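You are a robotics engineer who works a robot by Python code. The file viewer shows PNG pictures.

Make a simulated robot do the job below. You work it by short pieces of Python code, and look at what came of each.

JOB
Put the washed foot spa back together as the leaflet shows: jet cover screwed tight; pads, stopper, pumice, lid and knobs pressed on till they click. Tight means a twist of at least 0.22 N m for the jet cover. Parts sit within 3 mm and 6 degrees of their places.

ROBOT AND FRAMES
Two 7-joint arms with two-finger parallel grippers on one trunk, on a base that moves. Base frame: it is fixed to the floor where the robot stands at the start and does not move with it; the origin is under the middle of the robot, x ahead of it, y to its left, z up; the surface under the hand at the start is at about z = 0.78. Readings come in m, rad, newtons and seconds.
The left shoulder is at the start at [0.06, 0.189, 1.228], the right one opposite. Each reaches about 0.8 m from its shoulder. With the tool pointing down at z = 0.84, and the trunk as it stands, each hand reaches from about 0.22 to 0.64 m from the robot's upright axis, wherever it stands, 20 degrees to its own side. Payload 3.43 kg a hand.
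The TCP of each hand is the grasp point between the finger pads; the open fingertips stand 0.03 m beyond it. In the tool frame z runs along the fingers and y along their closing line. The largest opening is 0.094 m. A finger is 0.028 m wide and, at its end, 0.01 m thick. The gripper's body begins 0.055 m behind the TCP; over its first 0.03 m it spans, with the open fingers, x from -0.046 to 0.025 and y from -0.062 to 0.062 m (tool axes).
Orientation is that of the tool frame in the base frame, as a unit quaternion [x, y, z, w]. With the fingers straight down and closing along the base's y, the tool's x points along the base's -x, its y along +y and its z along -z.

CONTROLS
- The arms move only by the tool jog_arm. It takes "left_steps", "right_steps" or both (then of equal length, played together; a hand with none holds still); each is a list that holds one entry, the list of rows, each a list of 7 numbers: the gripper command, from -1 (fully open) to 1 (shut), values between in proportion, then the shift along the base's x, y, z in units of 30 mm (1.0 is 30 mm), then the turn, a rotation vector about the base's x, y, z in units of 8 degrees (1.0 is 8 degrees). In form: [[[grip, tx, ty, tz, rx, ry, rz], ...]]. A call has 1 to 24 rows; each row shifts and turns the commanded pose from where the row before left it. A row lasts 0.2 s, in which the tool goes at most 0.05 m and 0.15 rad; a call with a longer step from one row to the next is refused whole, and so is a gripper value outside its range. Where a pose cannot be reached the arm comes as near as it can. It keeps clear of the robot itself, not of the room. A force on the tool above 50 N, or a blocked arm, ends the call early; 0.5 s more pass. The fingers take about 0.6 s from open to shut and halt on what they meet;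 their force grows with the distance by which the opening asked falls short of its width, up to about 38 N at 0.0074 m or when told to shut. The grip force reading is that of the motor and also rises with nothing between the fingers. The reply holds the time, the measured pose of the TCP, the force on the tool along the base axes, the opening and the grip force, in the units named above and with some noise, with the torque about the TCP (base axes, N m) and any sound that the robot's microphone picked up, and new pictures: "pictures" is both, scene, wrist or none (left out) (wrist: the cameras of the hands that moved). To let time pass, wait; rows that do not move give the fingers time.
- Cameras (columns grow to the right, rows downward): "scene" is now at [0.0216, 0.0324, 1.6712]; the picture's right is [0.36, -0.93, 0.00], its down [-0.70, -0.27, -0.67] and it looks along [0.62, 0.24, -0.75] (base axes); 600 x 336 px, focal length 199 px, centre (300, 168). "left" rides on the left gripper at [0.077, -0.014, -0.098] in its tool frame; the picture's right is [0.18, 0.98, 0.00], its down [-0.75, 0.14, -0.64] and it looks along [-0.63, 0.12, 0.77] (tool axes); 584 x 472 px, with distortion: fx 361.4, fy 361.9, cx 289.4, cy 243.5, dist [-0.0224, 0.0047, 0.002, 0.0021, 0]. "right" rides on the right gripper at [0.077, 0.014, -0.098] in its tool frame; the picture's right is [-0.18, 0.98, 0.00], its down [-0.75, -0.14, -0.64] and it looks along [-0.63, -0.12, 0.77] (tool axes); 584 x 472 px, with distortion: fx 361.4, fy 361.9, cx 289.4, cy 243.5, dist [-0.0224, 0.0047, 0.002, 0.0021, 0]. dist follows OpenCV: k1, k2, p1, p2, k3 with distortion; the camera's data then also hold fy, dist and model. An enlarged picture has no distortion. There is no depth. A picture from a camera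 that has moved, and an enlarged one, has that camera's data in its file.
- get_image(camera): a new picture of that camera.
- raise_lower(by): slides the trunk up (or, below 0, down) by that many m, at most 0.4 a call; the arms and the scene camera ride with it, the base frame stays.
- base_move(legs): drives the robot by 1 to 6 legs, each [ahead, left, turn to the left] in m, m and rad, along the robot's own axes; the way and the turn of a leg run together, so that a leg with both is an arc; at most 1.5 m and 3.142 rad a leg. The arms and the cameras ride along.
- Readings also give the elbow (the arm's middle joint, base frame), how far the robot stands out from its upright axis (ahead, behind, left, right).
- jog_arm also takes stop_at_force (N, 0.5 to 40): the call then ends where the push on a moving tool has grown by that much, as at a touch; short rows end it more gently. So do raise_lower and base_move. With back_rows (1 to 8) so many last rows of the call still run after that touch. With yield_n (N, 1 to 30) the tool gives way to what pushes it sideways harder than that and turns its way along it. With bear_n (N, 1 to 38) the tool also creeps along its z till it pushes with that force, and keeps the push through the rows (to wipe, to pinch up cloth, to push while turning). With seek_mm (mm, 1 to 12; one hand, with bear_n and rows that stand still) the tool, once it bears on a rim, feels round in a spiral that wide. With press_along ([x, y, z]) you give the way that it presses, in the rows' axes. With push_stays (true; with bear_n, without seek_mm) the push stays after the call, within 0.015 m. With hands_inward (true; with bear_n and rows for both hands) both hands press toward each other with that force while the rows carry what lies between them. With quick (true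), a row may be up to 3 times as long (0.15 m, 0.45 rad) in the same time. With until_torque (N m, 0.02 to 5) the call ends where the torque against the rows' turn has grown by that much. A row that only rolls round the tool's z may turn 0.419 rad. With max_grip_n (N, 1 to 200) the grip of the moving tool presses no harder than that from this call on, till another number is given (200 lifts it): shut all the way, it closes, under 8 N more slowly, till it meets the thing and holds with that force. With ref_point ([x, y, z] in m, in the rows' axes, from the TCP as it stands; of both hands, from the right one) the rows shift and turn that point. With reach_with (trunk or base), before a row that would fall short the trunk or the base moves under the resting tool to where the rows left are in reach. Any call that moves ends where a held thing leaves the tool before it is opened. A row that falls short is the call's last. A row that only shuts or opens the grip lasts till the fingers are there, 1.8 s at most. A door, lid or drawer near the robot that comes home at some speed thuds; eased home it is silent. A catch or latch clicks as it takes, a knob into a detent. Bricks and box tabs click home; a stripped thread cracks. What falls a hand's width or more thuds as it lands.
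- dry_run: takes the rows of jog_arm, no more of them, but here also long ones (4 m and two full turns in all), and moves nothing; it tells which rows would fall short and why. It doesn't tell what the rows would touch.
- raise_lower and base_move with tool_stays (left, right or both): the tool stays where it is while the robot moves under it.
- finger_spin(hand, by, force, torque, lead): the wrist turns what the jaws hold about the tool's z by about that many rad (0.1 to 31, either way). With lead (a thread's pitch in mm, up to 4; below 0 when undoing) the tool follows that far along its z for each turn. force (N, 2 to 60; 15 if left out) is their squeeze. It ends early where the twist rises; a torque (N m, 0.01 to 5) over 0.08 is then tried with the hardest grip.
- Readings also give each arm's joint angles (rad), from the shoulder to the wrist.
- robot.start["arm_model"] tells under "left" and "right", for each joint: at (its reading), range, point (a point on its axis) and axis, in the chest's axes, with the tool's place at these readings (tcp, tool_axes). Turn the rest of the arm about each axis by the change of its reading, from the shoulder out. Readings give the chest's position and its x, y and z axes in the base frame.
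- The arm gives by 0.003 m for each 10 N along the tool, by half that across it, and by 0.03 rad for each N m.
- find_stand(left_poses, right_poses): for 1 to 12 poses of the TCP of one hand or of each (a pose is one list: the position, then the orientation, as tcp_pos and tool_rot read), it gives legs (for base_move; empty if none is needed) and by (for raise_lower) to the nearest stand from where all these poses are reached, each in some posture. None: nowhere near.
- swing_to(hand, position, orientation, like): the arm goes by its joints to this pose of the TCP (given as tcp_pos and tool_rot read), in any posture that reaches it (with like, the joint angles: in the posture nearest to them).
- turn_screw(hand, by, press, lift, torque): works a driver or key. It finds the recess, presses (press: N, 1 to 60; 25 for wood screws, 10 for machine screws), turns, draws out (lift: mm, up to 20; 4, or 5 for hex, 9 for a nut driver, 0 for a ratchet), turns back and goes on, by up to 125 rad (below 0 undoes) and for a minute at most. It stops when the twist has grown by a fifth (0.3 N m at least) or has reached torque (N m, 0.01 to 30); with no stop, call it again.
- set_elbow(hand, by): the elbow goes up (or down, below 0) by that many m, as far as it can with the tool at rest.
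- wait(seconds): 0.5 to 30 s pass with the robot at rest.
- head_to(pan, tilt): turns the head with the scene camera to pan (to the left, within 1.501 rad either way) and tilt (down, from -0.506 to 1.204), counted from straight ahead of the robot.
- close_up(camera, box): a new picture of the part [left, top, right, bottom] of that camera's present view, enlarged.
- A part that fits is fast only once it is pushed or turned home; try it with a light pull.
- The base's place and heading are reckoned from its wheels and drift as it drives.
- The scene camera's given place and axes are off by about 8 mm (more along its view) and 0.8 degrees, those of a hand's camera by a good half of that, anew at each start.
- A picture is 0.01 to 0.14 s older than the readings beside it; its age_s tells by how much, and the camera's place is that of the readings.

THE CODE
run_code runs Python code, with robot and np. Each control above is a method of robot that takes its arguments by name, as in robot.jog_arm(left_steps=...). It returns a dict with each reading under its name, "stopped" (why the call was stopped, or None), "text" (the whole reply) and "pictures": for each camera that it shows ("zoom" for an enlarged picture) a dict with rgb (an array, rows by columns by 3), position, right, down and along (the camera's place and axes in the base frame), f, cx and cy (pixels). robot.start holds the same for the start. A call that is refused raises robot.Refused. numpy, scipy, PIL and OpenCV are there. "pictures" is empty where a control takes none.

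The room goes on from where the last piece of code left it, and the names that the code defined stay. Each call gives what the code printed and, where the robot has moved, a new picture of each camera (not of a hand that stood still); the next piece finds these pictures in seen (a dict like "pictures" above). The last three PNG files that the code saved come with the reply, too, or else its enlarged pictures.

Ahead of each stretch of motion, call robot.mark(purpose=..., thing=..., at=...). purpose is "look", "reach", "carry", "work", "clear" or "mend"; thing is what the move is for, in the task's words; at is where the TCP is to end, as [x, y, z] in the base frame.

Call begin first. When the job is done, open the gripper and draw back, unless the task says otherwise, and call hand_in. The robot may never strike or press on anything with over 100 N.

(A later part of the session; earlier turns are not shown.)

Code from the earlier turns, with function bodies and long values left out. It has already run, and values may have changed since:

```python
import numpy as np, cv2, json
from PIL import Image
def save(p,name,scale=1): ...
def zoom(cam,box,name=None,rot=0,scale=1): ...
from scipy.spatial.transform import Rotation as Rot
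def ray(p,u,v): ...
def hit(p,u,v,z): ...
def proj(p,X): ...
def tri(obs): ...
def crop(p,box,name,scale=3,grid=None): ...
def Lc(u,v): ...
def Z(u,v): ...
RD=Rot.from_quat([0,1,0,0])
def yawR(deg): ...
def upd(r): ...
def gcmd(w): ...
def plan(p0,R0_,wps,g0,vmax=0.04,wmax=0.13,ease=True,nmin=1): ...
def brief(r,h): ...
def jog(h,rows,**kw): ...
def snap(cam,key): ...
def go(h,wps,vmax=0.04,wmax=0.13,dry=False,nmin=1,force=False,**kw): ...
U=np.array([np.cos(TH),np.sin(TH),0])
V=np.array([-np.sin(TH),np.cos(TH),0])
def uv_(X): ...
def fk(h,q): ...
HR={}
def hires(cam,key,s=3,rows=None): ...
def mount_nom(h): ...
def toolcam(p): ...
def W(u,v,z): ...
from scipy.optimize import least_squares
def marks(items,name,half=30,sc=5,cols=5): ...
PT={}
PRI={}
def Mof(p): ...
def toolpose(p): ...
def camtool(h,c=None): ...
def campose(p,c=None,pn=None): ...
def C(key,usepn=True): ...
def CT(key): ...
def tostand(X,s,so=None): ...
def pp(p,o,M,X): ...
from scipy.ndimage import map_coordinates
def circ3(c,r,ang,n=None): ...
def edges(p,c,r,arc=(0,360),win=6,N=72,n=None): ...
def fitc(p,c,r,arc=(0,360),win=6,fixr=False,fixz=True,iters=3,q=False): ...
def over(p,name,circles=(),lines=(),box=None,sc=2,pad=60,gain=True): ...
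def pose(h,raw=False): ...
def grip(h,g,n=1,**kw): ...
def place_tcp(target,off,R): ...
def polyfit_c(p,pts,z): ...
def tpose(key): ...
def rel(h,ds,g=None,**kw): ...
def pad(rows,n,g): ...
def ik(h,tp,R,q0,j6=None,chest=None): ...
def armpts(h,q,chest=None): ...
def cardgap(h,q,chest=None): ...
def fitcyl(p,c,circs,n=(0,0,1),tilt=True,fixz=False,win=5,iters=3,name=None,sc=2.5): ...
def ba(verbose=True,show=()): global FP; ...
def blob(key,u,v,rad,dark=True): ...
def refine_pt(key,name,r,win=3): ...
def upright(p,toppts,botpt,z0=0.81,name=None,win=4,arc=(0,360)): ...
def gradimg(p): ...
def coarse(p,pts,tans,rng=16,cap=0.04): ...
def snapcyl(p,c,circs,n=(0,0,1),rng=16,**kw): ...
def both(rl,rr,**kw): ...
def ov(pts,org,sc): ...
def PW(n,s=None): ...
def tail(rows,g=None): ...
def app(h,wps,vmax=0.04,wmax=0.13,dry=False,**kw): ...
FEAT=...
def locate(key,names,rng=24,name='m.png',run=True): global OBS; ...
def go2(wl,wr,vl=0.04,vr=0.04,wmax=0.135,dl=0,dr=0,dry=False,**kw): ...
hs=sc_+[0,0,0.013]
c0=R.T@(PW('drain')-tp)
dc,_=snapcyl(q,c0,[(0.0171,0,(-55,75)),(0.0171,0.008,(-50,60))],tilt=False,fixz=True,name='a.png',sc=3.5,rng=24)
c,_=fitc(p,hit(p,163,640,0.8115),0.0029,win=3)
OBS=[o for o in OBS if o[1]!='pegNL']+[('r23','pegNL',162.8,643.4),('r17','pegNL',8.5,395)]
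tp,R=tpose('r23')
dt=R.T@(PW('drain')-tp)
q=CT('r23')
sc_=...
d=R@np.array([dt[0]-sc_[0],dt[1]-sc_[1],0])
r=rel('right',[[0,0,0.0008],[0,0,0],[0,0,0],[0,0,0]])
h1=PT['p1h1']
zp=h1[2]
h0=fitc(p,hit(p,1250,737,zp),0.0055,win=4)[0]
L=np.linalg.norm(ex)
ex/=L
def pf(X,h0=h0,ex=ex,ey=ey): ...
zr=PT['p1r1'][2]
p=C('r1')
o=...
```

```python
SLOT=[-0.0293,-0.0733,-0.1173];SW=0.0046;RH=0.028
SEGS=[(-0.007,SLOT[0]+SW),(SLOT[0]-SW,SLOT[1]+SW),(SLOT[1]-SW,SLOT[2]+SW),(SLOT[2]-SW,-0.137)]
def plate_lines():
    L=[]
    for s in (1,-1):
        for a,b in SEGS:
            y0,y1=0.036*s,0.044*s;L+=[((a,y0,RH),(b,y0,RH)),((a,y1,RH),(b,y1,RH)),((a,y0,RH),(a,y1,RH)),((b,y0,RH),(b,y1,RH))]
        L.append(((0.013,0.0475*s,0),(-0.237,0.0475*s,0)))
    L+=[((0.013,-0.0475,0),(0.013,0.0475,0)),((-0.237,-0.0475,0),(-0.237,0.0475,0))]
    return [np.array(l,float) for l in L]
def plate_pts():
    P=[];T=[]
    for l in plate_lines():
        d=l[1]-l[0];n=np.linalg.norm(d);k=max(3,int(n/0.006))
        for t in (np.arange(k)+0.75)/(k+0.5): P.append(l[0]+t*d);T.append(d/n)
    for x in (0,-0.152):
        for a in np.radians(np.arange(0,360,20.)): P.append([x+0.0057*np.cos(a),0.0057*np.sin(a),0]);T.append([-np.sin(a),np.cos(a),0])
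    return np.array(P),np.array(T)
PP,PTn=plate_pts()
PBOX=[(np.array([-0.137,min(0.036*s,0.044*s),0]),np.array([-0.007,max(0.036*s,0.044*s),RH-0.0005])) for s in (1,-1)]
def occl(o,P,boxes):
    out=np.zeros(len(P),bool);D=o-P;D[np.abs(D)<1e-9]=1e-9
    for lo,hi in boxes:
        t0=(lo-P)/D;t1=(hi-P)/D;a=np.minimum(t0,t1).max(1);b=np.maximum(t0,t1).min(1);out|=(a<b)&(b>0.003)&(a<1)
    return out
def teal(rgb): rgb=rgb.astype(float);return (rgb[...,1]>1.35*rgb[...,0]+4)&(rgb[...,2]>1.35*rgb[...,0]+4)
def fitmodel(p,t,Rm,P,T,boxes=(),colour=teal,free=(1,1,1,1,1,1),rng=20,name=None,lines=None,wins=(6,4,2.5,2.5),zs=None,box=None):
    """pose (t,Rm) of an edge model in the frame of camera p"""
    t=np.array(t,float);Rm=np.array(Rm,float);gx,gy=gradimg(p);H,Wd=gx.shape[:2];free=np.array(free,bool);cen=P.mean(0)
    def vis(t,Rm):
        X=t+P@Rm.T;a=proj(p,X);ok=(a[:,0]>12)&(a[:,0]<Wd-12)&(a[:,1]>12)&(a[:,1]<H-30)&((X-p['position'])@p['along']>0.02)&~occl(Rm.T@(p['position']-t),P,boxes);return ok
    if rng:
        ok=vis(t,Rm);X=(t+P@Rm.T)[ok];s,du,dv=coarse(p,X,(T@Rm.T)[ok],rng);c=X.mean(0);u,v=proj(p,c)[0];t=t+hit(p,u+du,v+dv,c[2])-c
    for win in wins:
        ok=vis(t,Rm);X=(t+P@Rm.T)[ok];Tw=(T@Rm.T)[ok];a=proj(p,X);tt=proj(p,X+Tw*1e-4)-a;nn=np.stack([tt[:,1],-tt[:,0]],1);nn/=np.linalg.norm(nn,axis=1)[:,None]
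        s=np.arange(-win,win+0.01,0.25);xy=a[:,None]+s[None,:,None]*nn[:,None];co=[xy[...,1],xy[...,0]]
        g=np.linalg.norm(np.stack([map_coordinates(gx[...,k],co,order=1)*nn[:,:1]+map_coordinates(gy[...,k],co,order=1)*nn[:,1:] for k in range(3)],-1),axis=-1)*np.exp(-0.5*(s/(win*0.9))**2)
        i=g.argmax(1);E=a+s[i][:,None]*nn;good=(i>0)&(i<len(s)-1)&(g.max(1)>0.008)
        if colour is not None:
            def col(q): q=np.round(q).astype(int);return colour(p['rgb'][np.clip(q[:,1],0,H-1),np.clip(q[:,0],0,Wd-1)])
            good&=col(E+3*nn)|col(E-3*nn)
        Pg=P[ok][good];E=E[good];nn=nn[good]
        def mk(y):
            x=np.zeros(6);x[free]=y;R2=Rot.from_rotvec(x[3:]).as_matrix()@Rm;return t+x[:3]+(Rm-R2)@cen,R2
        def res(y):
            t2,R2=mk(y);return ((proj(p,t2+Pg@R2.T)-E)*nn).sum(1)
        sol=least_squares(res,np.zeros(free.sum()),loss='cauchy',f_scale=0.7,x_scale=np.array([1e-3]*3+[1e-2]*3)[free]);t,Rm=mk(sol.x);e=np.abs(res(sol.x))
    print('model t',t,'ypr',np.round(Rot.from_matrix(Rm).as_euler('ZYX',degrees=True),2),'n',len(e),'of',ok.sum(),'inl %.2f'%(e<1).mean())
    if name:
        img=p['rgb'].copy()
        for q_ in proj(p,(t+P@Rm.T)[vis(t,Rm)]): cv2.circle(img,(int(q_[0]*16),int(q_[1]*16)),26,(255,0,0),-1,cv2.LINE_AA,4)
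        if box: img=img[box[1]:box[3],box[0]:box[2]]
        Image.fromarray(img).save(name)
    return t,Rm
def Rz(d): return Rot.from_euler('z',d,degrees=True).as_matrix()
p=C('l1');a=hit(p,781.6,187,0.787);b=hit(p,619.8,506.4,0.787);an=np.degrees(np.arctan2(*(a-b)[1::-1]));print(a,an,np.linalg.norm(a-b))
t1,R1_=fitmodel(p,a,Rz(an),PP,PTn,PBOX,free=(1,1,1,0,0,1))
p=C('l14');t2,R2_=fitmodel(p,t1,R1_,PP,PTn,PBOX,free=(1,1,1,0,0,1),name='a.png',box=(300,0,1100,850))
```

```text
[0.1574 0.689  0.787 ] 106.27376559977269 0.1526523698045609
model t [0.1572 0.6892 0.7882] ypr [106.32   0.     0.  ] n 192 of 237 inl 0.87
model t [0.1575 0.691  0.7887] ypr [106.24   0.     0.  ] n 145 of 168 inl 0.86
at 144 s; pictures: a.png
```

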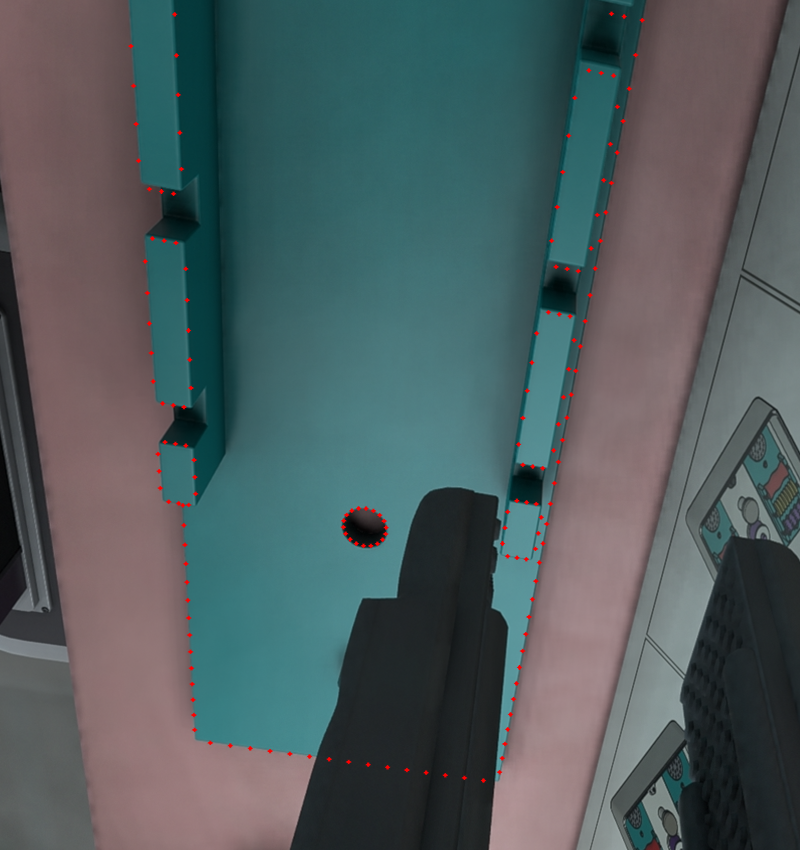

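```python
SLOT=[-0.0273,-0.0722,-0.1171];SEGS=[(-0.007,SLOT[0]+SW),(SLOT[0]-SW,SLOT[1]+SW),(SLOT[1]-SW,SLOT[2]+SW),(SLOT[2]-SW,-0.137)];PP,PTn=plate_pts()
t2,R2_=fitmodel(C('l14'),t2,R2_,PP,PTn,PBOX,free=(1,1,1,0,0,1),rng=0)
G=t2+R2_@np.array([-0.0947,-0.040,0.033]);yw=np.degrees(np.arctan2(R2_[1,0],R2_[0,0]))-180;print(G,uv_(G),yw)
pr,_=pose('right')
wl=[(G+[0,0,0.05],yawR(yw),gcmd(0.024)),(G,None,None)]
wr=[([pr[0],pr[1],0.945],None,None),(W(0.40,-0.07,0.99),yawR(125),None),(W(0.60,-0.22,0.99),yawR(40),gcmd(0.03))]
if go2(wl,wr,vl=0.02,wmax=0.145,dry=True):
    robot.mark(purpose='clear',thing='stopper',at=[0.307,0.127,0.945])
    r=grip('right',gcmd(0.026))
    robot.mark(purpose='reach',thing='foot plate',at=list(map(float,G)))
    r=go2(wl,wr,vl=0.02,wmax=0.145)
    p=hires('left','l15');tp,R=toolpose(p)
    tg,Rg=fitmodel(CT('l15'),R.T@(t2-tp),R.T@R2_,PP,PTn,PBOX,name='a.png');print(tg+Rg@np.array([-0.0947,-0.040,0]))
```

```text
model t [0.1576 0.6905 0.7882] ypr [106.21   0.     0.  ] n 152 of 165 inl 0.86
[0.2225 0.6107 0.8212] [0.3831 0.525  0.8212] -73.78645168147762
21 every row is in reach
[145.5] right p=[0.3069 0.127  0.8448] ypr=[160.9  -0.1   0.1] F=[0.1, 0.2, 0.2] T=[-0.01, 0.01, -0.01] w=0.0265 ff=0.0 stop=None right joints allow a turn about the tool's z of: [5.236, -1.047]
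[150.8] left p=[0.2228 0.6127 0.8211] ypr=[-74.   -0.2  -0. ] F=[-0.4, -0.5, -0.5] T=[0.01, 0.01, 0.03] w=0.0247 ff=0.1 stop=None left joints allow a turn about the tool's z of: [3.491, -6.283] | right joints allow a turn about the tool's z of: [3.665, -2.094]
[150.8] right p=[ 0.6347 -0.043   0.9917] ypr=[40.3  0.2 -0.3] F=[-1.7, 0.1, -0.2] T=[0.01, 0.0, 0.03] w=0.0294 ff=0.0 stop=None left joints allow a turn about the tool's z of: [3.491, -6.283] | right joints allow a turn about the tool's z of: [3.665, -2.094]
model t [ 0.094  -0.0408  0.0337] ypr [ -0.29  -0.12 179.67] n 106 of 121 inl 0.78
[-0.0005 -0.0003  0.0333]
at 151 s; pictures: scene, right, left, a.png
```

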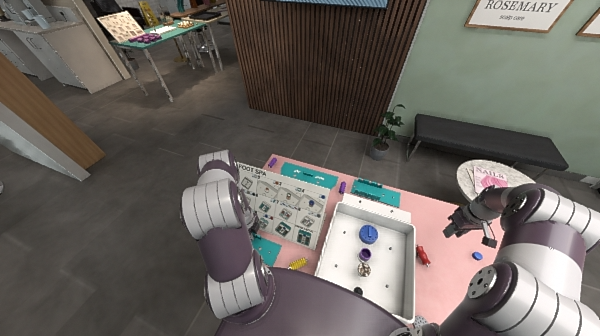

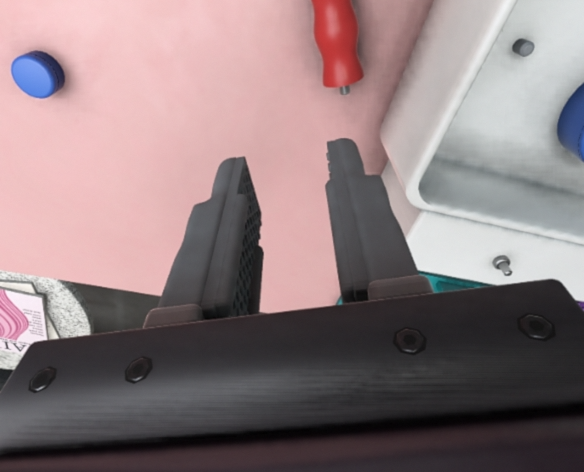

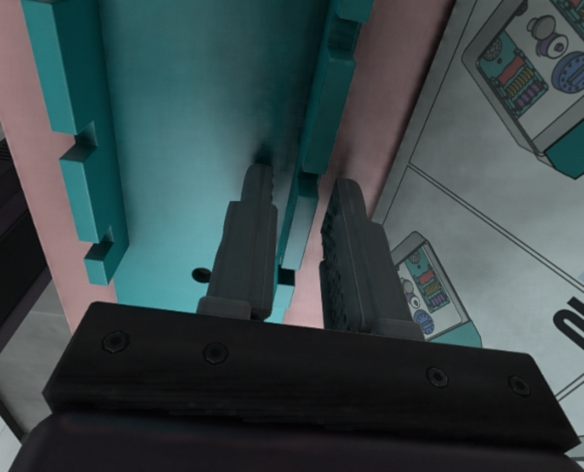

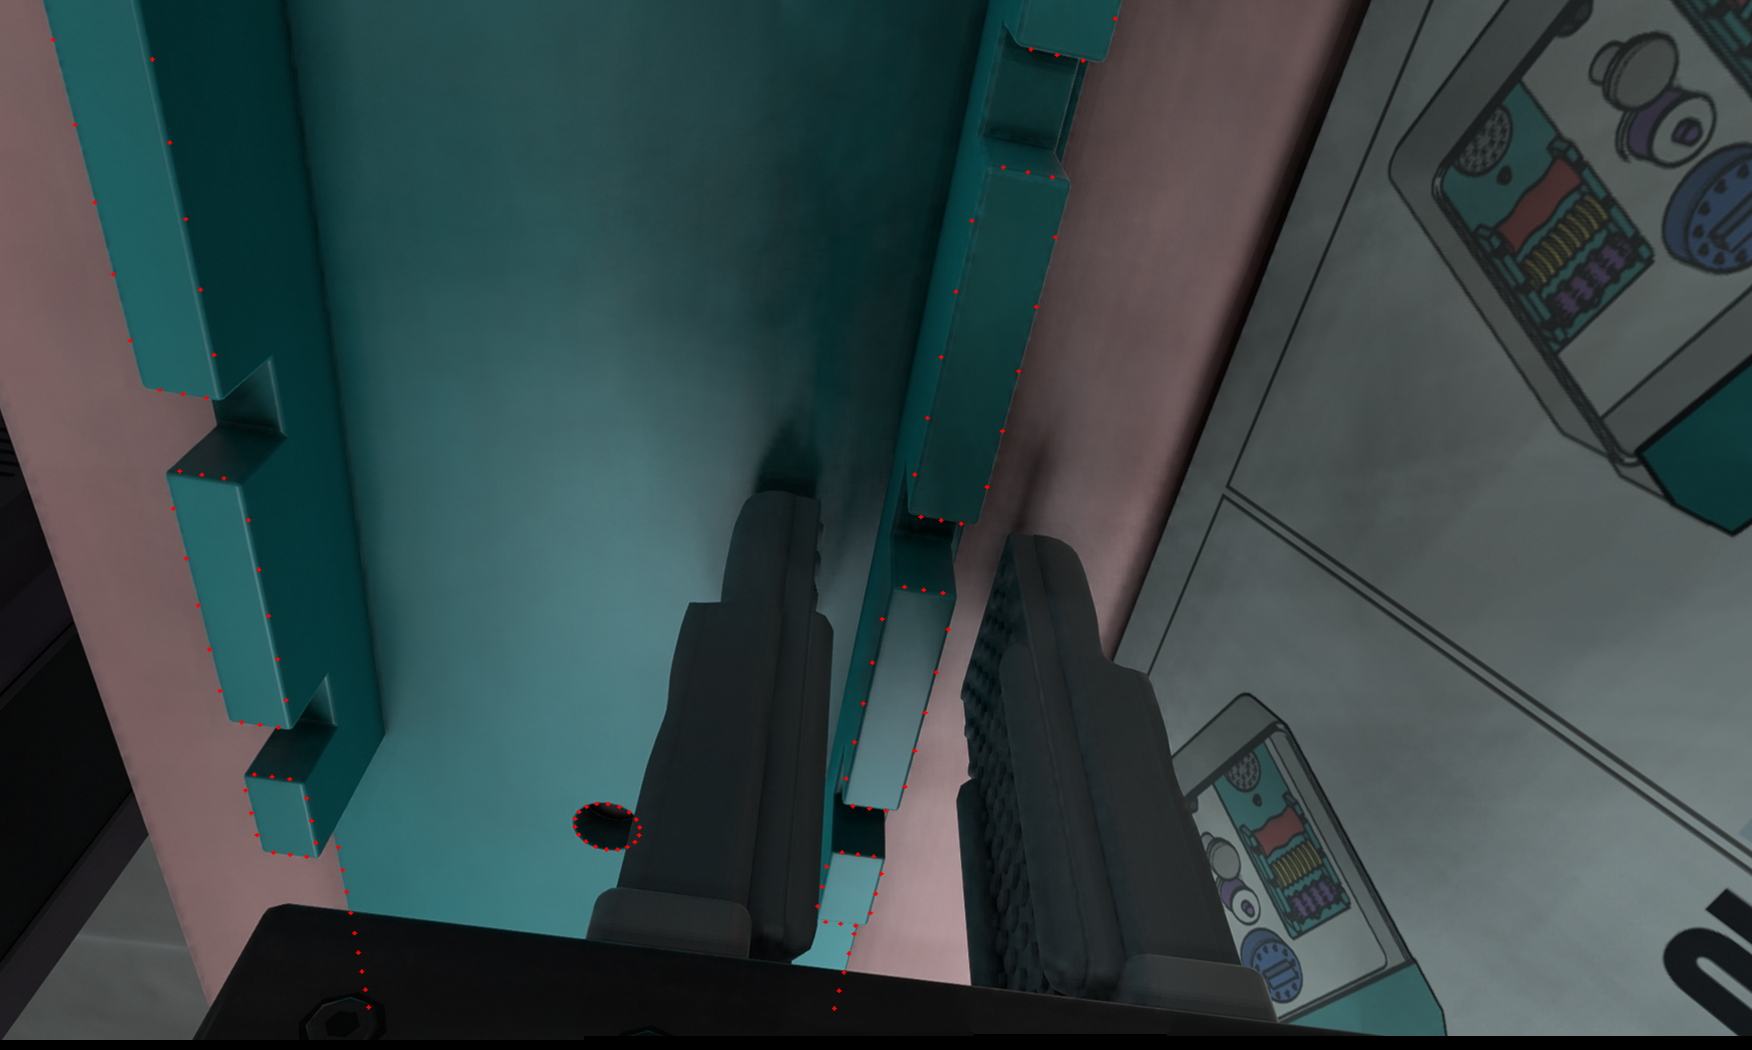

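```python
p=C('l12')
for uv in [(102,0),(305,903),(135,60),(322,880)]: print('rim',uv_(hit(p,*uv,0.876)))
for uv in [(370,100),(428,735),(720,790),(1350,865)]: print('floor',uv_(hit(p,*uv,0.80)))
def plate_target(side):
    a,b=PW('pegF'+side),PW('pegN'+side);an=np.degrees(np.arctan2(*(a-b)[1::-1]));m=(a+b)/2;R=Rz(an)
    t=m+R@np.array([0.076,0,0]);t[2]=0.7988+0.008;return t,R
def tool_for(t,R,tg,Rg):
    Rt=R@Rg.T;return t-Rt@tg,Rt
tT,RT=plate_target('L');Tp,Rt=tool_for(tT,RT,tg,Rg);print(Tp,uv_(Tp),(Rot.from_matrix(Rt)*RD.inv()).as_euler('ZYX',degrees=True))
pl,Rl=pose('left')
wps=[([pl[0],pl[1],0.93],None),(W(0.388,0.47,0.955),None),(W(0.40,0.27,0.955),yawR(-92)),(W(0.43,0.13,0.955),yawR(-140)),([Tp[0],Tp[1],0.945],Rot.from_matrix(Rt)),([Tp[0],Tp[1],0.925],None)]
def sweep(p0,R0_,rows):
    out=[];p=np.array(p0);R=R0_
    for r in rows:
        p=p+np.array(r[1:4])*0.03;R=Rot.from_rotvec(np.radians(np.array(r[4:])*8))*R;out.append((p,R))
    return out
def uvz(X): X=np.atleast_2d(X);return np.c_[X@U,X@V,X[:,2]]
def cardclear(X):
    Y=uvz(X);a=np.array([0.426,0.78]);b=np.array([0.585,1.042]);t=np.clip(((Y[:,[0,2]]-a)@(b-a))/((b-a)@(b-a)),0,1)
    d=np.linalg.norm(Y[:,[0,2]]-a-t[:,None]*(b-a),axis=1);dv=np.maximum(0,np.maximum(0.237-Y[:,1],Y[:,1]-0.657));return np.hypot(d,dv).min()
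HB=np.array([[x,y,z] for x in(-0.046,-0.01,0.025) for y in(-0.065,0,0.065) for z in(-0.055,-0.085,-0.125)]+[[0.077+x,y,-0.098+z] for x in(-0.02,0.03) for y in(-0.035,0.035) for z in(-0.035,0.02)])
PC=np.array([[x,y,z] for x in np.linspace(0.013,-0.237,8) for y in(-0.0475,0.0475) for z in(-0.008,0.028)])
for p_,R_ in sweep(pl,Rl,plan(pl,Rl,wps,1,0.035,0.12)):
    X=p_+R_.apply(tg+PC@Rg.T);print(np.round(uv_(p_),3),'card %.3f hand %.3f umin %.3f zmin %.3f'%(cardclear(X),cardclear(p_+R_.apply(HB)),uvz(X)[:,0].min(),X[:,2].min()))
app('left',wps,0.035,0.12,dry=True)
```

```text
rim [0.2846 0.1    0.876 ]
rim [ 0.2842 -0.1201  0.876 ]
rim [0.2878 0.0923 0.876 ]
rim [ 0.2904 -0.109   0.876 ]
floor [0.2968 0.0747 0.8   ]
floor [ 0.2952 -0.1191  0.8   ]
floor [ 0.3957 -0.1263  0.8   ]
floor [ 0.6331 -0.1208  0.8   ]
[0.4047 0.2174 0.8401] [0.4491 0.0967 0.8401] [-163.9599    0.1171   -0.3259]
[0.383 0.525 0.842] card 0.041 hand 0.042 umin 0.295 zmin 0.800
[0.383 0.525 0.877] card 0.059 hand 0.060 umin 0.295 zmin 0.834
[0.383 0.525 0.911] card 0.077 hand 0.078 umin 0.295 zmin 0.869
[0.384 0.511 0.936] card 0.089 hand 0.090 umin 0.296 zmin 0.894
[0.387 0.48  0.95 ] card 0.094 hand 0.095 umin 0.299 zmin 0.908
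[0.389 0.447 0.955] card 0.091 hand 0.094 umin 0.297 zmin 0.913
[0.391 0.412 0.955] card 0.085 hand 0.092 umin 0.291 zmin 0.913
[0.394 0.378 0.955] card 0.078 hand 0.089 umin 0.286 zmin 0.913
[0.396 0.344 0.955] card 0.071 hand 0.087 umin 0.282 zmin 0.913
[0.398 0.309 0.955] card 0.065 hand 0.084 umin 0.277 zmin 0.913
[0.4   0.275 0.955] card 0.059 hand 0.082 umin 0.273 zmin 0.913
[0.404 0.253 0.955] card 0.046 hand 0.079 umin 0.266 zmin 0.913
[0.408 0.234 0.955] card 0.033 hand 0.075 umin 0.260 zmin 0.913
[0.412 0.214 0.955] card 0.021 hand 0.064 umin 0.256 zmin 0.913
[0.416 0.194 0.955] card 0.010 hand 0.054 umin 0.254 zmin 0.913
[0.42  0.175 0.955] card 0.001 hand 0.051 umin 0.254 zmin 0.913
[0.425 0.155 0.955] card 0.031 hand 0.067 umin 0.257 zmin 0.913
[0.429 0.135 0.955] card 0.017 hand 0.064 umin 0.262 zmin 0.913
[0.434 0.123 0.953] card 0.001 hand 0.066 umin 0.270 zmin 0.911
[0.439 0.114 0.95 ] card 0.014 hand 0.075 umin 0.281 zmin 0.908
[0.445 0.104 0.947] card 0.038 hand 0.091 umin 0.294 zmin 0.906
[0.449 0.097 0.939] card 0.052 hand 0.103 umin 0.306 zmin 0.897
[0.449 0.097 0.925] card 0.052 hand 0.098 umin 0.306 zmin 0.884
25 every row is in reach
at 151 s; pictures: scene
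```

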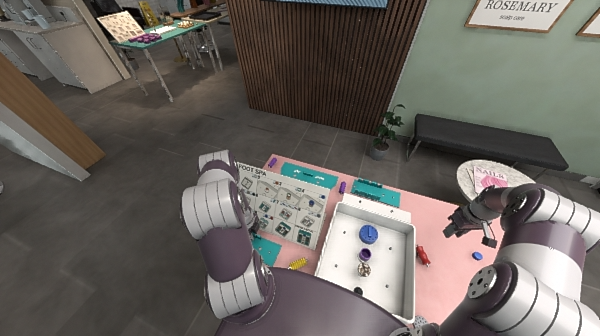

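```python
PC=np.array([[x,y,z] for x in np.linspace(0.013,-0.237,20) for y in np.linspace(-0.0475,0.0475,7) for z in(-0.008,0.028)])
wps=[([pl[0],pl[1],0.93],None),(W(0.388,0.47,0.955),None),(W(0.39,0.20,0.955),yawR(-86)),(W(0.405,0.10,0.955),yawR(-116)),(W(0.438,0.083,0.955),yawR(-152)),([Tp[0],Tp[1],0.945],Rot.from_matrix(Rt)),([Tp[0],Tp[1],0.93],None)]
for p_,R_ in sweep(pl,Rl,plan(pl,Rl,wps,1,0.038,0.13)):
    X=p_+R_.apply(tg+PC@Rg.T);print(np.round(uv_(p_),3),'card %.3f hand %.3f umin %.3f zmin %.3f'%(cardclear(X),cardclear(p_+R_.apply(HB)),uvz(X)[:,0].min(),X[:,2].min()))
app('left',wps,0.038,0.13,dry=True)
```

```text
[0.383 0.525 0.844] card 0.042 hand 0.043 umin 0.295 zmin 0.802
[0.383 0.525 0.881] card 0.061 hand 0.062 umin 0.295 zmin 0.839
[0.383 0.525 0.918] card 0.081 hand 0.081 umin 0.295 zmin 0.876
[0.385 0.502 0.94 ] card 0.090 hand 0.091 umin 0.297 zmin 0.898
[0.388 0.469 0.955] card 0.096 hand 0.096 umin 0.300 zmin 0.913
[0.388 0.432 0.955] card 0.093 hand 0.095 umin 0.297 zmin 0.913
[0.389 0.395 0.955] card 0.090 hand 0.095 umin 0.293 zmin 0.913
[0.389 0.357 0.955] card 0.087 hand 0.094 umin 0.289 zmin 0.913
[0.389 0.32  0.955] card 0.084 hand 0.093 umin 0.286 zmin 0.913
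[0.389 0.283 0.955] card 0.081 hand 0.093 umin 0.282 zmin 0.913
[0.39  0.246 0.955] card 0.079 hand 0.092 umin 0.279 zmin 0.913
[0.39  0.209 0.955] card 0.076 hand 0.093 umin 0.276 zmin 0.913
[0.393 0.182 0.955] card 0.065 hand 0.102 umin 0.266 zmin 0.913
[0.396 0.158 0.955] card 0.051 hand 0.091 umin 0.257 zmin 0.913
[0.4   0.134 0.955] card 0.041 hand 0.086 umin 0.250 zmin 0.913
[0.404 0.109 0.955] card 0.053 hand 0.096 umin 0.245 zmin 0.913
[0.409 0.098 0.955] card 0.055 hand 0.108 umin 0.245 zmin 0.913
[0.416 0.094 0.955] card 0.046 hand 0.098 umin 0.249 zmin 0.913
[0.422 0.091 0.955] card 0.033 hand 0.094 umin 0.255 zmin 0.913
[0.429 0.088 0.955] card 0.029 hand 0.095 umin 0.264 zmin 0.913
[0.436 0.084 0.955] card 0.042 hand 0.101 umin 0.275 zmin 0.913
[0.442 0.088 0.951] card 0.048 hand 0.105 umin 0.289 zmin 0.909
[0.449 0.097 0.945] card 0.052 hand 0.105 umin 0.306 zmin 0.904
[0.449 0.097 0.93 ] card 0.052 hand 0.100 umin 0.306 zmin 0.889
26 every row is in reach
at 151 s; pictures: scene
```

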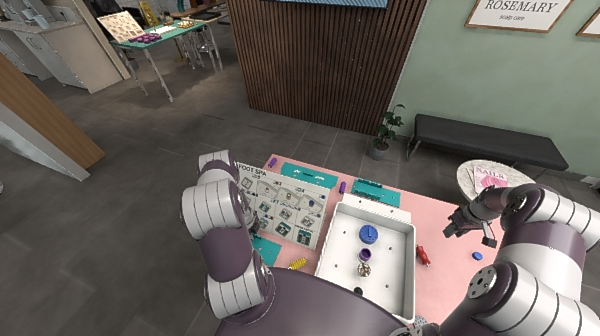

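```python
robot.mark(purpose='carry',thing='foot plate',at=list(map(float,Tp)))
r=grip('left',1.0,max_grip_n=200)
r=app('left',wps,0.042,0.143);print(r['left_joint angles'])
p=hires('left','l16')
tg,Rg=fitmodel(CT('l16'),tg,Rg,PP,PTn,PBOX,name='a.png');print(tg+Rg@np.array([-0.0947,-0.040,0]))
zoom('scene',[295,200,425,315],'b.png',0,2)
```

```text
[151.3] left p=[0.2233 0.6129 0.8216] ypr=[-74.   -0.2  -0.1] F=[0.9, -0.9, -0.3] T=[0.02, -0.01, 0.06] w=0.0073 ff=37.9 stop=None left joints allow a turn about the tool's z of: [3.491, -6.283]
[157.3] left p=[0.4055 0.2173 0.9298] ypr=[-164.1    0.6   -0. ] F=[0.3, 0.2, -1.8] T=[-0.07, -0.06, -0.02] w=0.0073 ff=37.8 stop=None left joints allow a turn about the tool's z of: [0.524, -5.411]
[-0.703, 0.489, 0.841, 1.408, -0.017, 0.394, -2.435]
model t [ 0.0946 -0.0401  0.0342] ypr [ -0.1   -0.11 179.6 ] n 86 of 122 inl 0.74
[-0.0001  0.      0.0337]
at 157 s; pictures: scene, left, a.png, b.png
```

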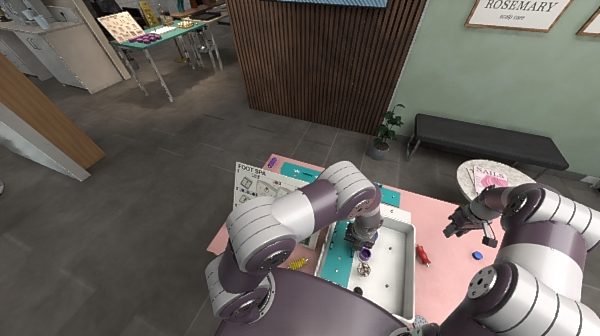

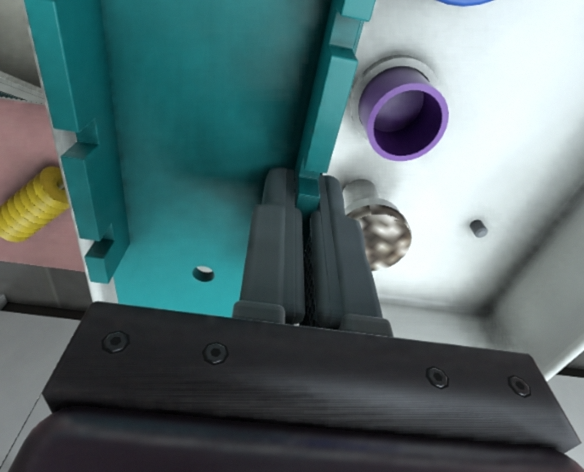

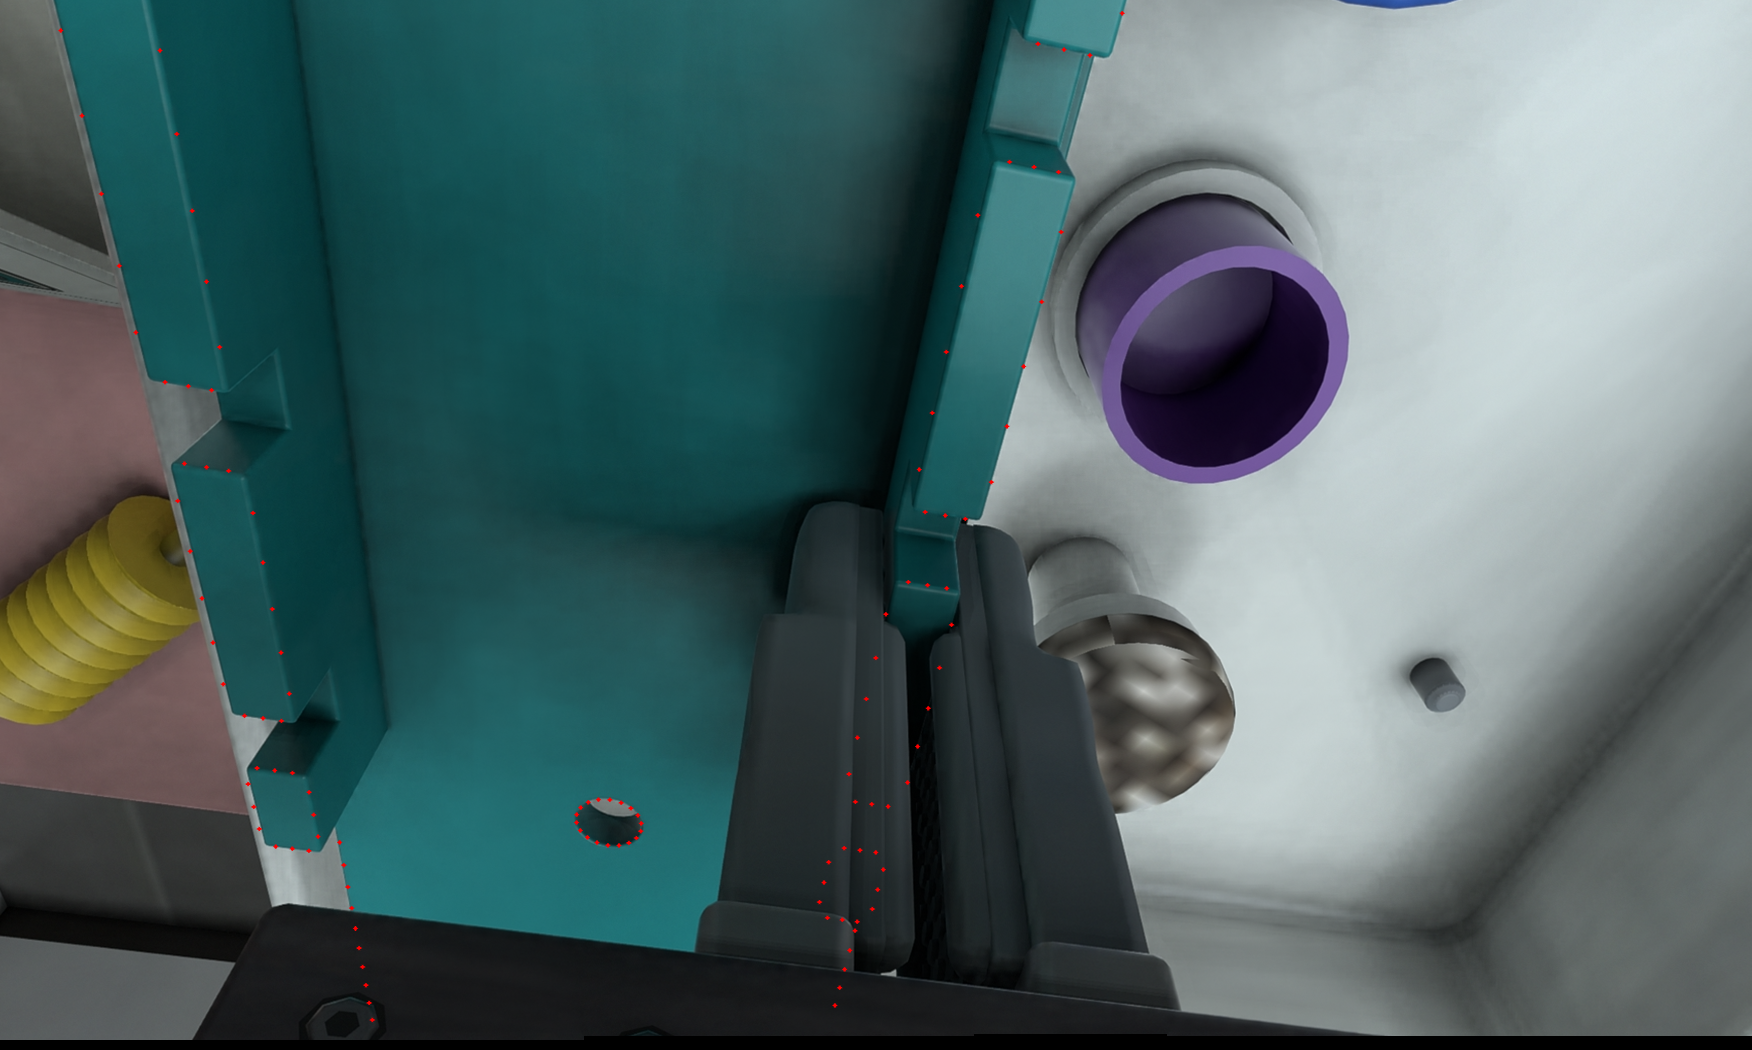

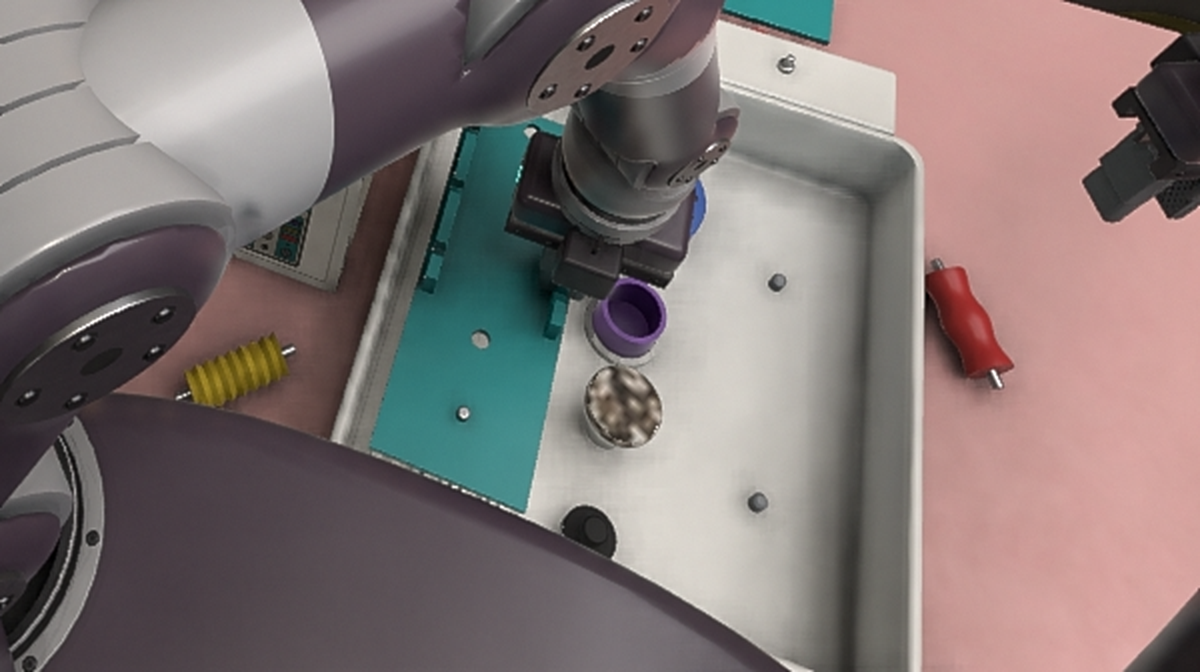

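```python
FEAT['bring']=[(0.0269,0,(-10,130))]
locate('l16',['btop','pegNR','bring'])
def plate_err(key,side,tg,Rg):
    tp,R=tpose(key);tT,RT=plate_target(side);Tp,Rt=tool_for(tT,RT,tg,Rg)
    d=Tp-tp;w=np.degrees(Rot.from_matrix(Rt@R.T).as_rotvec());print('shift',d,'turn',np.round(w,2))
    for n,x in (('F',0),('N',-0.152)): print(' hole',n,'peg-hole',PW('peg'+n+side)-(tp+R@(tg+Rg@np.array([x,0,-0.008]))))
    return d,w
d,w=plate_err('l16','L',tg,Rg)
```

```text
btop [1224.6  372.4] shift [-7.7 -1.7] score 0.038
pegNR [1447.7  702.4] shift [-6.2 -0.7] score 0.037
bring [1173.   298.5] shift [-21.3 -14.6] score 0.040
m.png box [0, 0, 1752, 1000] sc 0.86
left [ 6.43 -4.64 -3.97  6.09  1.19  2.07] +- [0.31 0.19 0.76 1.06 1.57 0.91]
right [-4.68 -1.59  2.13 -0.63 -3.78  0.66] +- [0.31 0.19 0.75 1.09 1.58 0.95]
rms 1.10 stands {2: array([ 0.0006,  0.0002, -0.0024])}
 big ('l16', 'bring', 1172.9706637950712, 298.453794969806) [14.1  9.2]
pn l16 [-0.3 -1.7 -0.7 -0.6  0.1 -0.3]
pn r23 [-0.6  0.4  0.6  0.2  0.   0.2]
shift [-0.0012  0.0027 -0.0876] turn [0.24 0.45 0.05]
 hole F peg-hole [-0.0016  0.0029 -0.0761]
 hole N peg-hole [-0.0015  0.0028 -0.0749]
at 157 s; pictures: m.png
```

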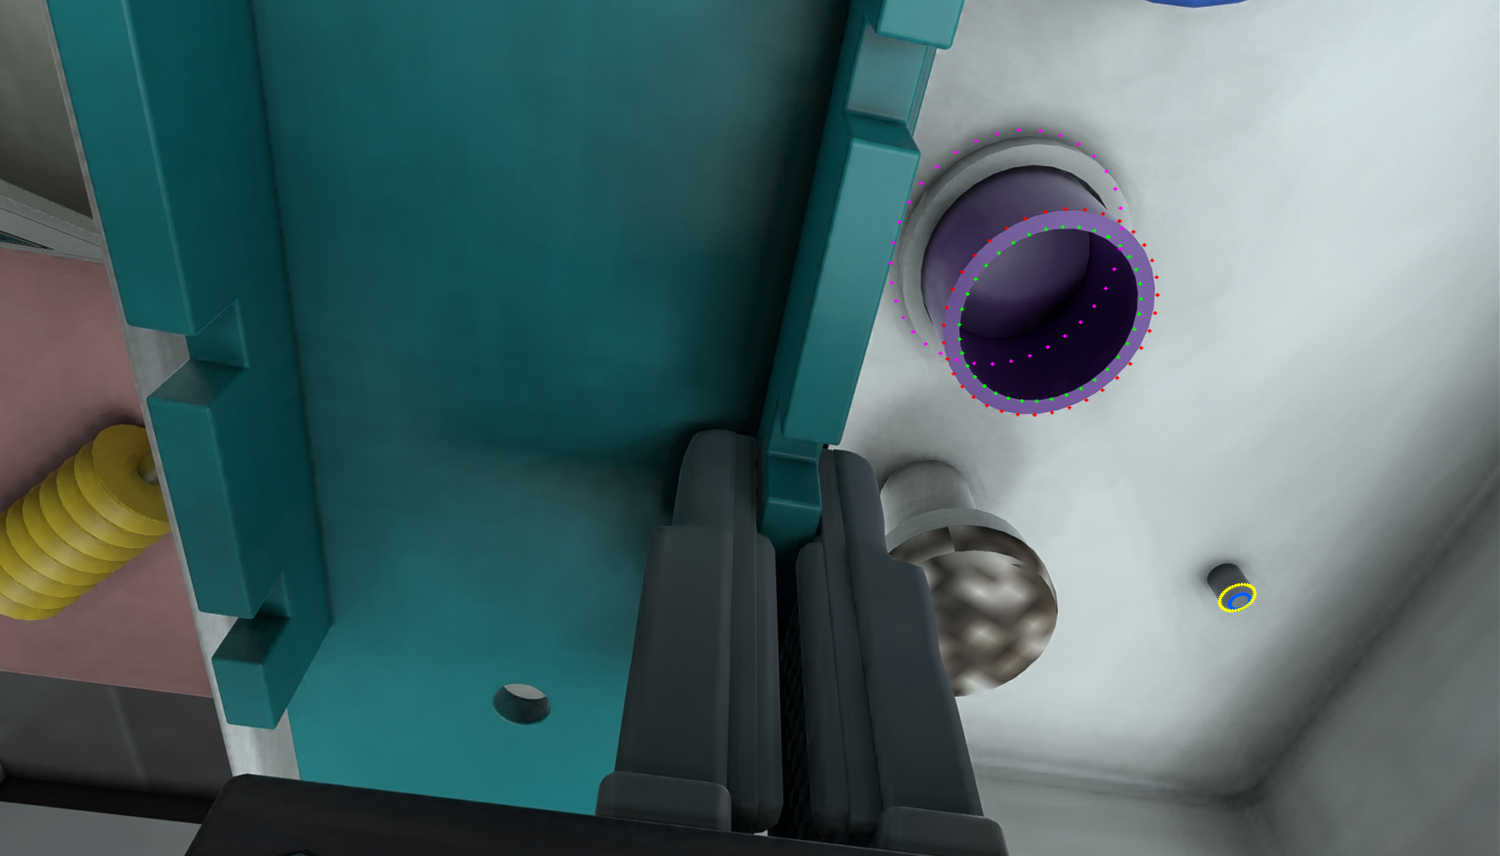

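```python
OBS=[o for o in OBS if not(o[0]=='l16' and o[1]=='bring')];ba()
d,w=plate_err('l16','L',tg,Rg)
def descend(h,d,w=(0,0,0),fz=(0.2,0.3,0.24,0.13,0.07,0.04,0.02),fxy=(0.5,0.5),**kw):
    fxy=list(fxy)+[0]*(len(fz)-len(fxy))
    return rel(h,[[d[0]*b,d[1]*b,d[2]*a,w[0]*b,w[1]*b,w[2]*b] for a,b in zip(fz,fxy)],**kw)
r=descend('left',d+[0,0,0.0175],w)
p=hires('left','l17');locate('l17',['btop','pegNR'])
tg,Rg=fitmodel(CT('l17'),tg,Rg,PP,PTn,PBOX,rng=0);d,w=plate_err('l17','L',tg,Rg)
```

```text
left [ 6.42 -4.71 -4.02  5.65  1.57  2.12] +- [0.31 0.2  0.76 1.06 1.58 0.91]
right [-4.58 -1.58  2.14 -0.46 -4.42  0.5 ] +- [0.32 0.19 0.75 1.09 1.58 0.95]
rms 0.36 stands {2: array([ 0.0004, -0.0002, -0.0007])}
pn l16 [ 0.2 -0.8  0.3 -0.2 -0.2  0.2]
pn r23 [-0.7  0.2  0.5  0.2  0.1  0.2]
shift [-0.0016  0.0013 -0.0885] turn [0.21 0.46 0.21]
 hole F peg-hole [-0.0023  0.0017 -0.0771]
 hole N peg-hole [-0.002   0.0012 -0.0753]
[159.0] left p=[0.4049 0.2187 0.8573] ypr=[-163.6   -0.    -0.7] F=[0.5, 0.0, -2.4] T=[-0.08, -0.01, -0.01] w=0.0073 ff=38.0 stop=None left joints allow a turn about the tool's z of: [0.524, -5.411]
btop [1384.1  583.2] shift [-9.5  7.3] score 0.035
pegNR [1605.7  923.7] shift [-3.3  6.1] score 0.035
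m.png box [0, 0, 1752, 1000] sc 0.86
left [ 6.49 -4.66 -4.09  6.05  1.37  2.07] +- [0.31 0.19 0.76 1.04 1.56 0.91]
right [-4.49 -1.57  2.11 -0.52 -4.91  0.6 ] +- [0.31 0.19 0.75 1.09 1.57 0.95]
rms 0.36 stands {2: array([ 0.0001, -0.0001, -0.0003])}
pn l16 [-0.  -0.6  0.5 -0.4 -0.1  0.5]
pn l17 [ 0.8 -0.5 -0.5  0.6 -0.1 -0.4]
model t [ 0.0946 -0.0402  0.034 ] ypr [ -0.11  -0.05 179.59] n 88 of 122 inl 0.83
shift [ 0.     -0.0006 -0.0174] turn [-0.34 -0.05 -0.17]
 hole F peg-hole [ 0.     -0.0012 -0.0057]
 hole N peg-hole [ 0.0003 -0.0006 -0.0047]
at 159 s; pictures: scene, left, m.png
```

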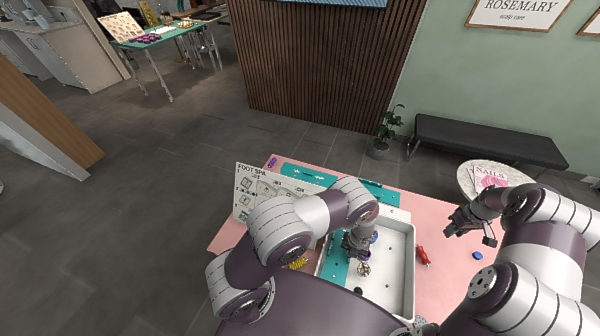

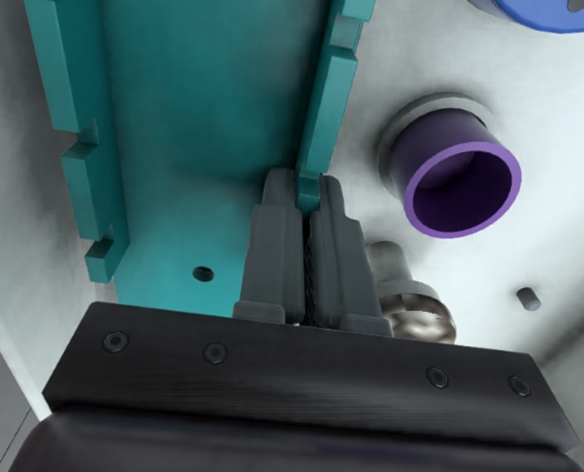

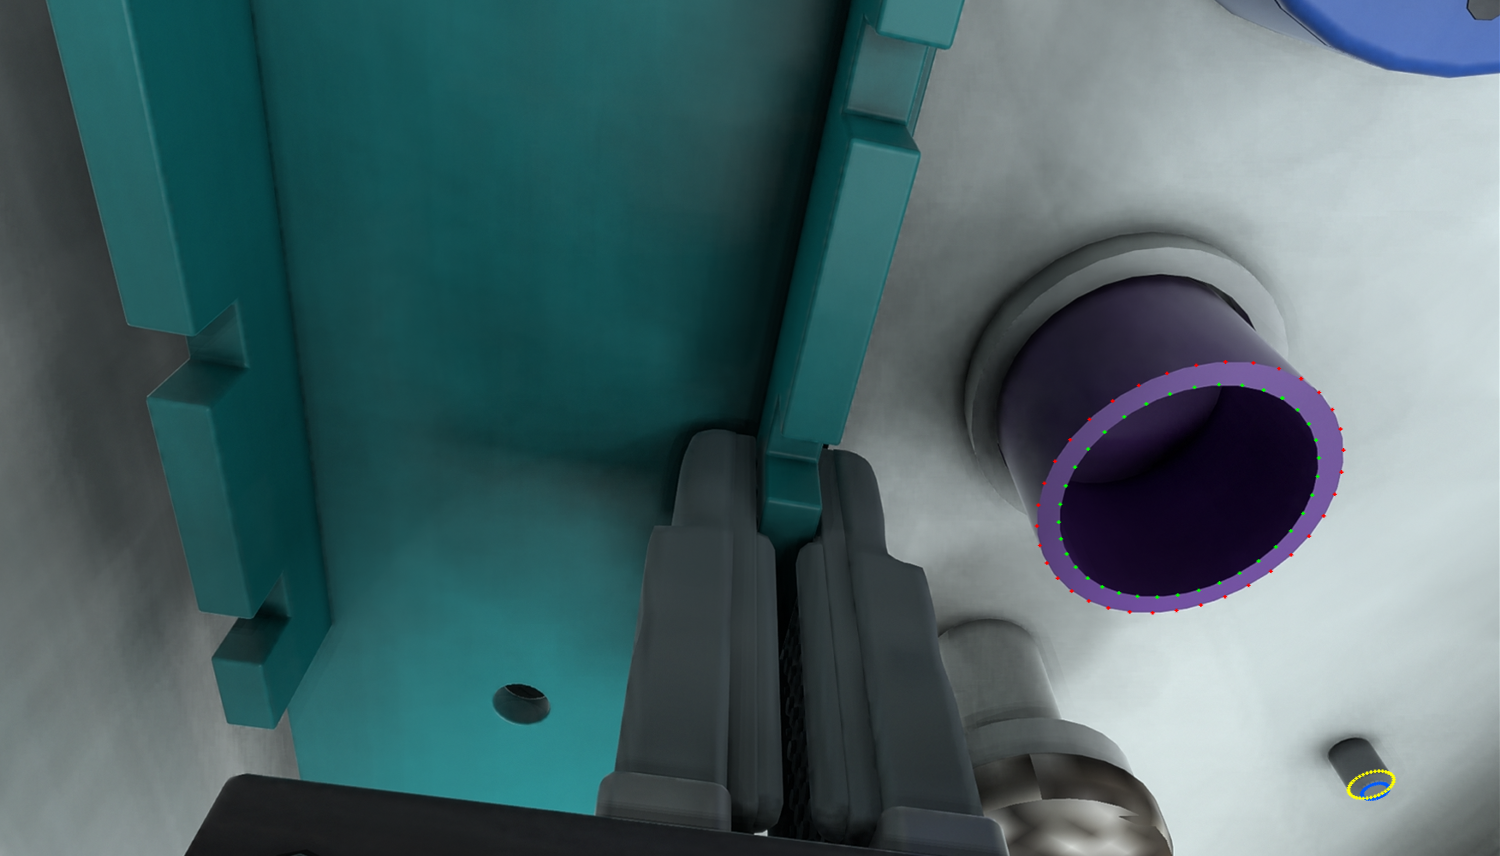

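```python
z0_=tpose('l17')[0][2]
r=rel('left',[[d[0],d[1],-0.002,w[0]*0.7,w[1]*0.7,w[2]*0.7],[0,0,-0.002],[0,0,-0.002],[0,0,-0.002],[0,0,-0.003],[0,0,-0.003],[0,0,-0.002],[0,0,-0.002],[0,0,-0.002],[0,0,-0.002]],stop_at_force=9)
p=hires('left','l18');crop(p,(400,600,900,950),'a.png',2);print(toolpose(p)[0][2]-z0_)
zoom('scene',[305,220,395,300],'b.png',0,1.5)
```

```text
[161.8] left p=[0.4038 0.2188 0.8396] ypr=[-163.6   -0.2   -0.4] F=[-1.3, 0.3, -0.3] T=[0.04, -0.21, -0.04] w=0.0076 ff=38.1 stop=stopped in row 10 (left hand): the force on the tool changed by as much as was asked; the commanded pose now lies on the row's line, as far along as the tool got left joints allow a turn about the tool's z of: [0.524, -5.411] | stopped in row 10 (left hand): the force on the tool changed by as much as was asked; the commanded pose now lies on the row's line, as far along as the tool got
-0.018242276511679756
at 162 s; pictures: scene, left, a.png, b.png
```

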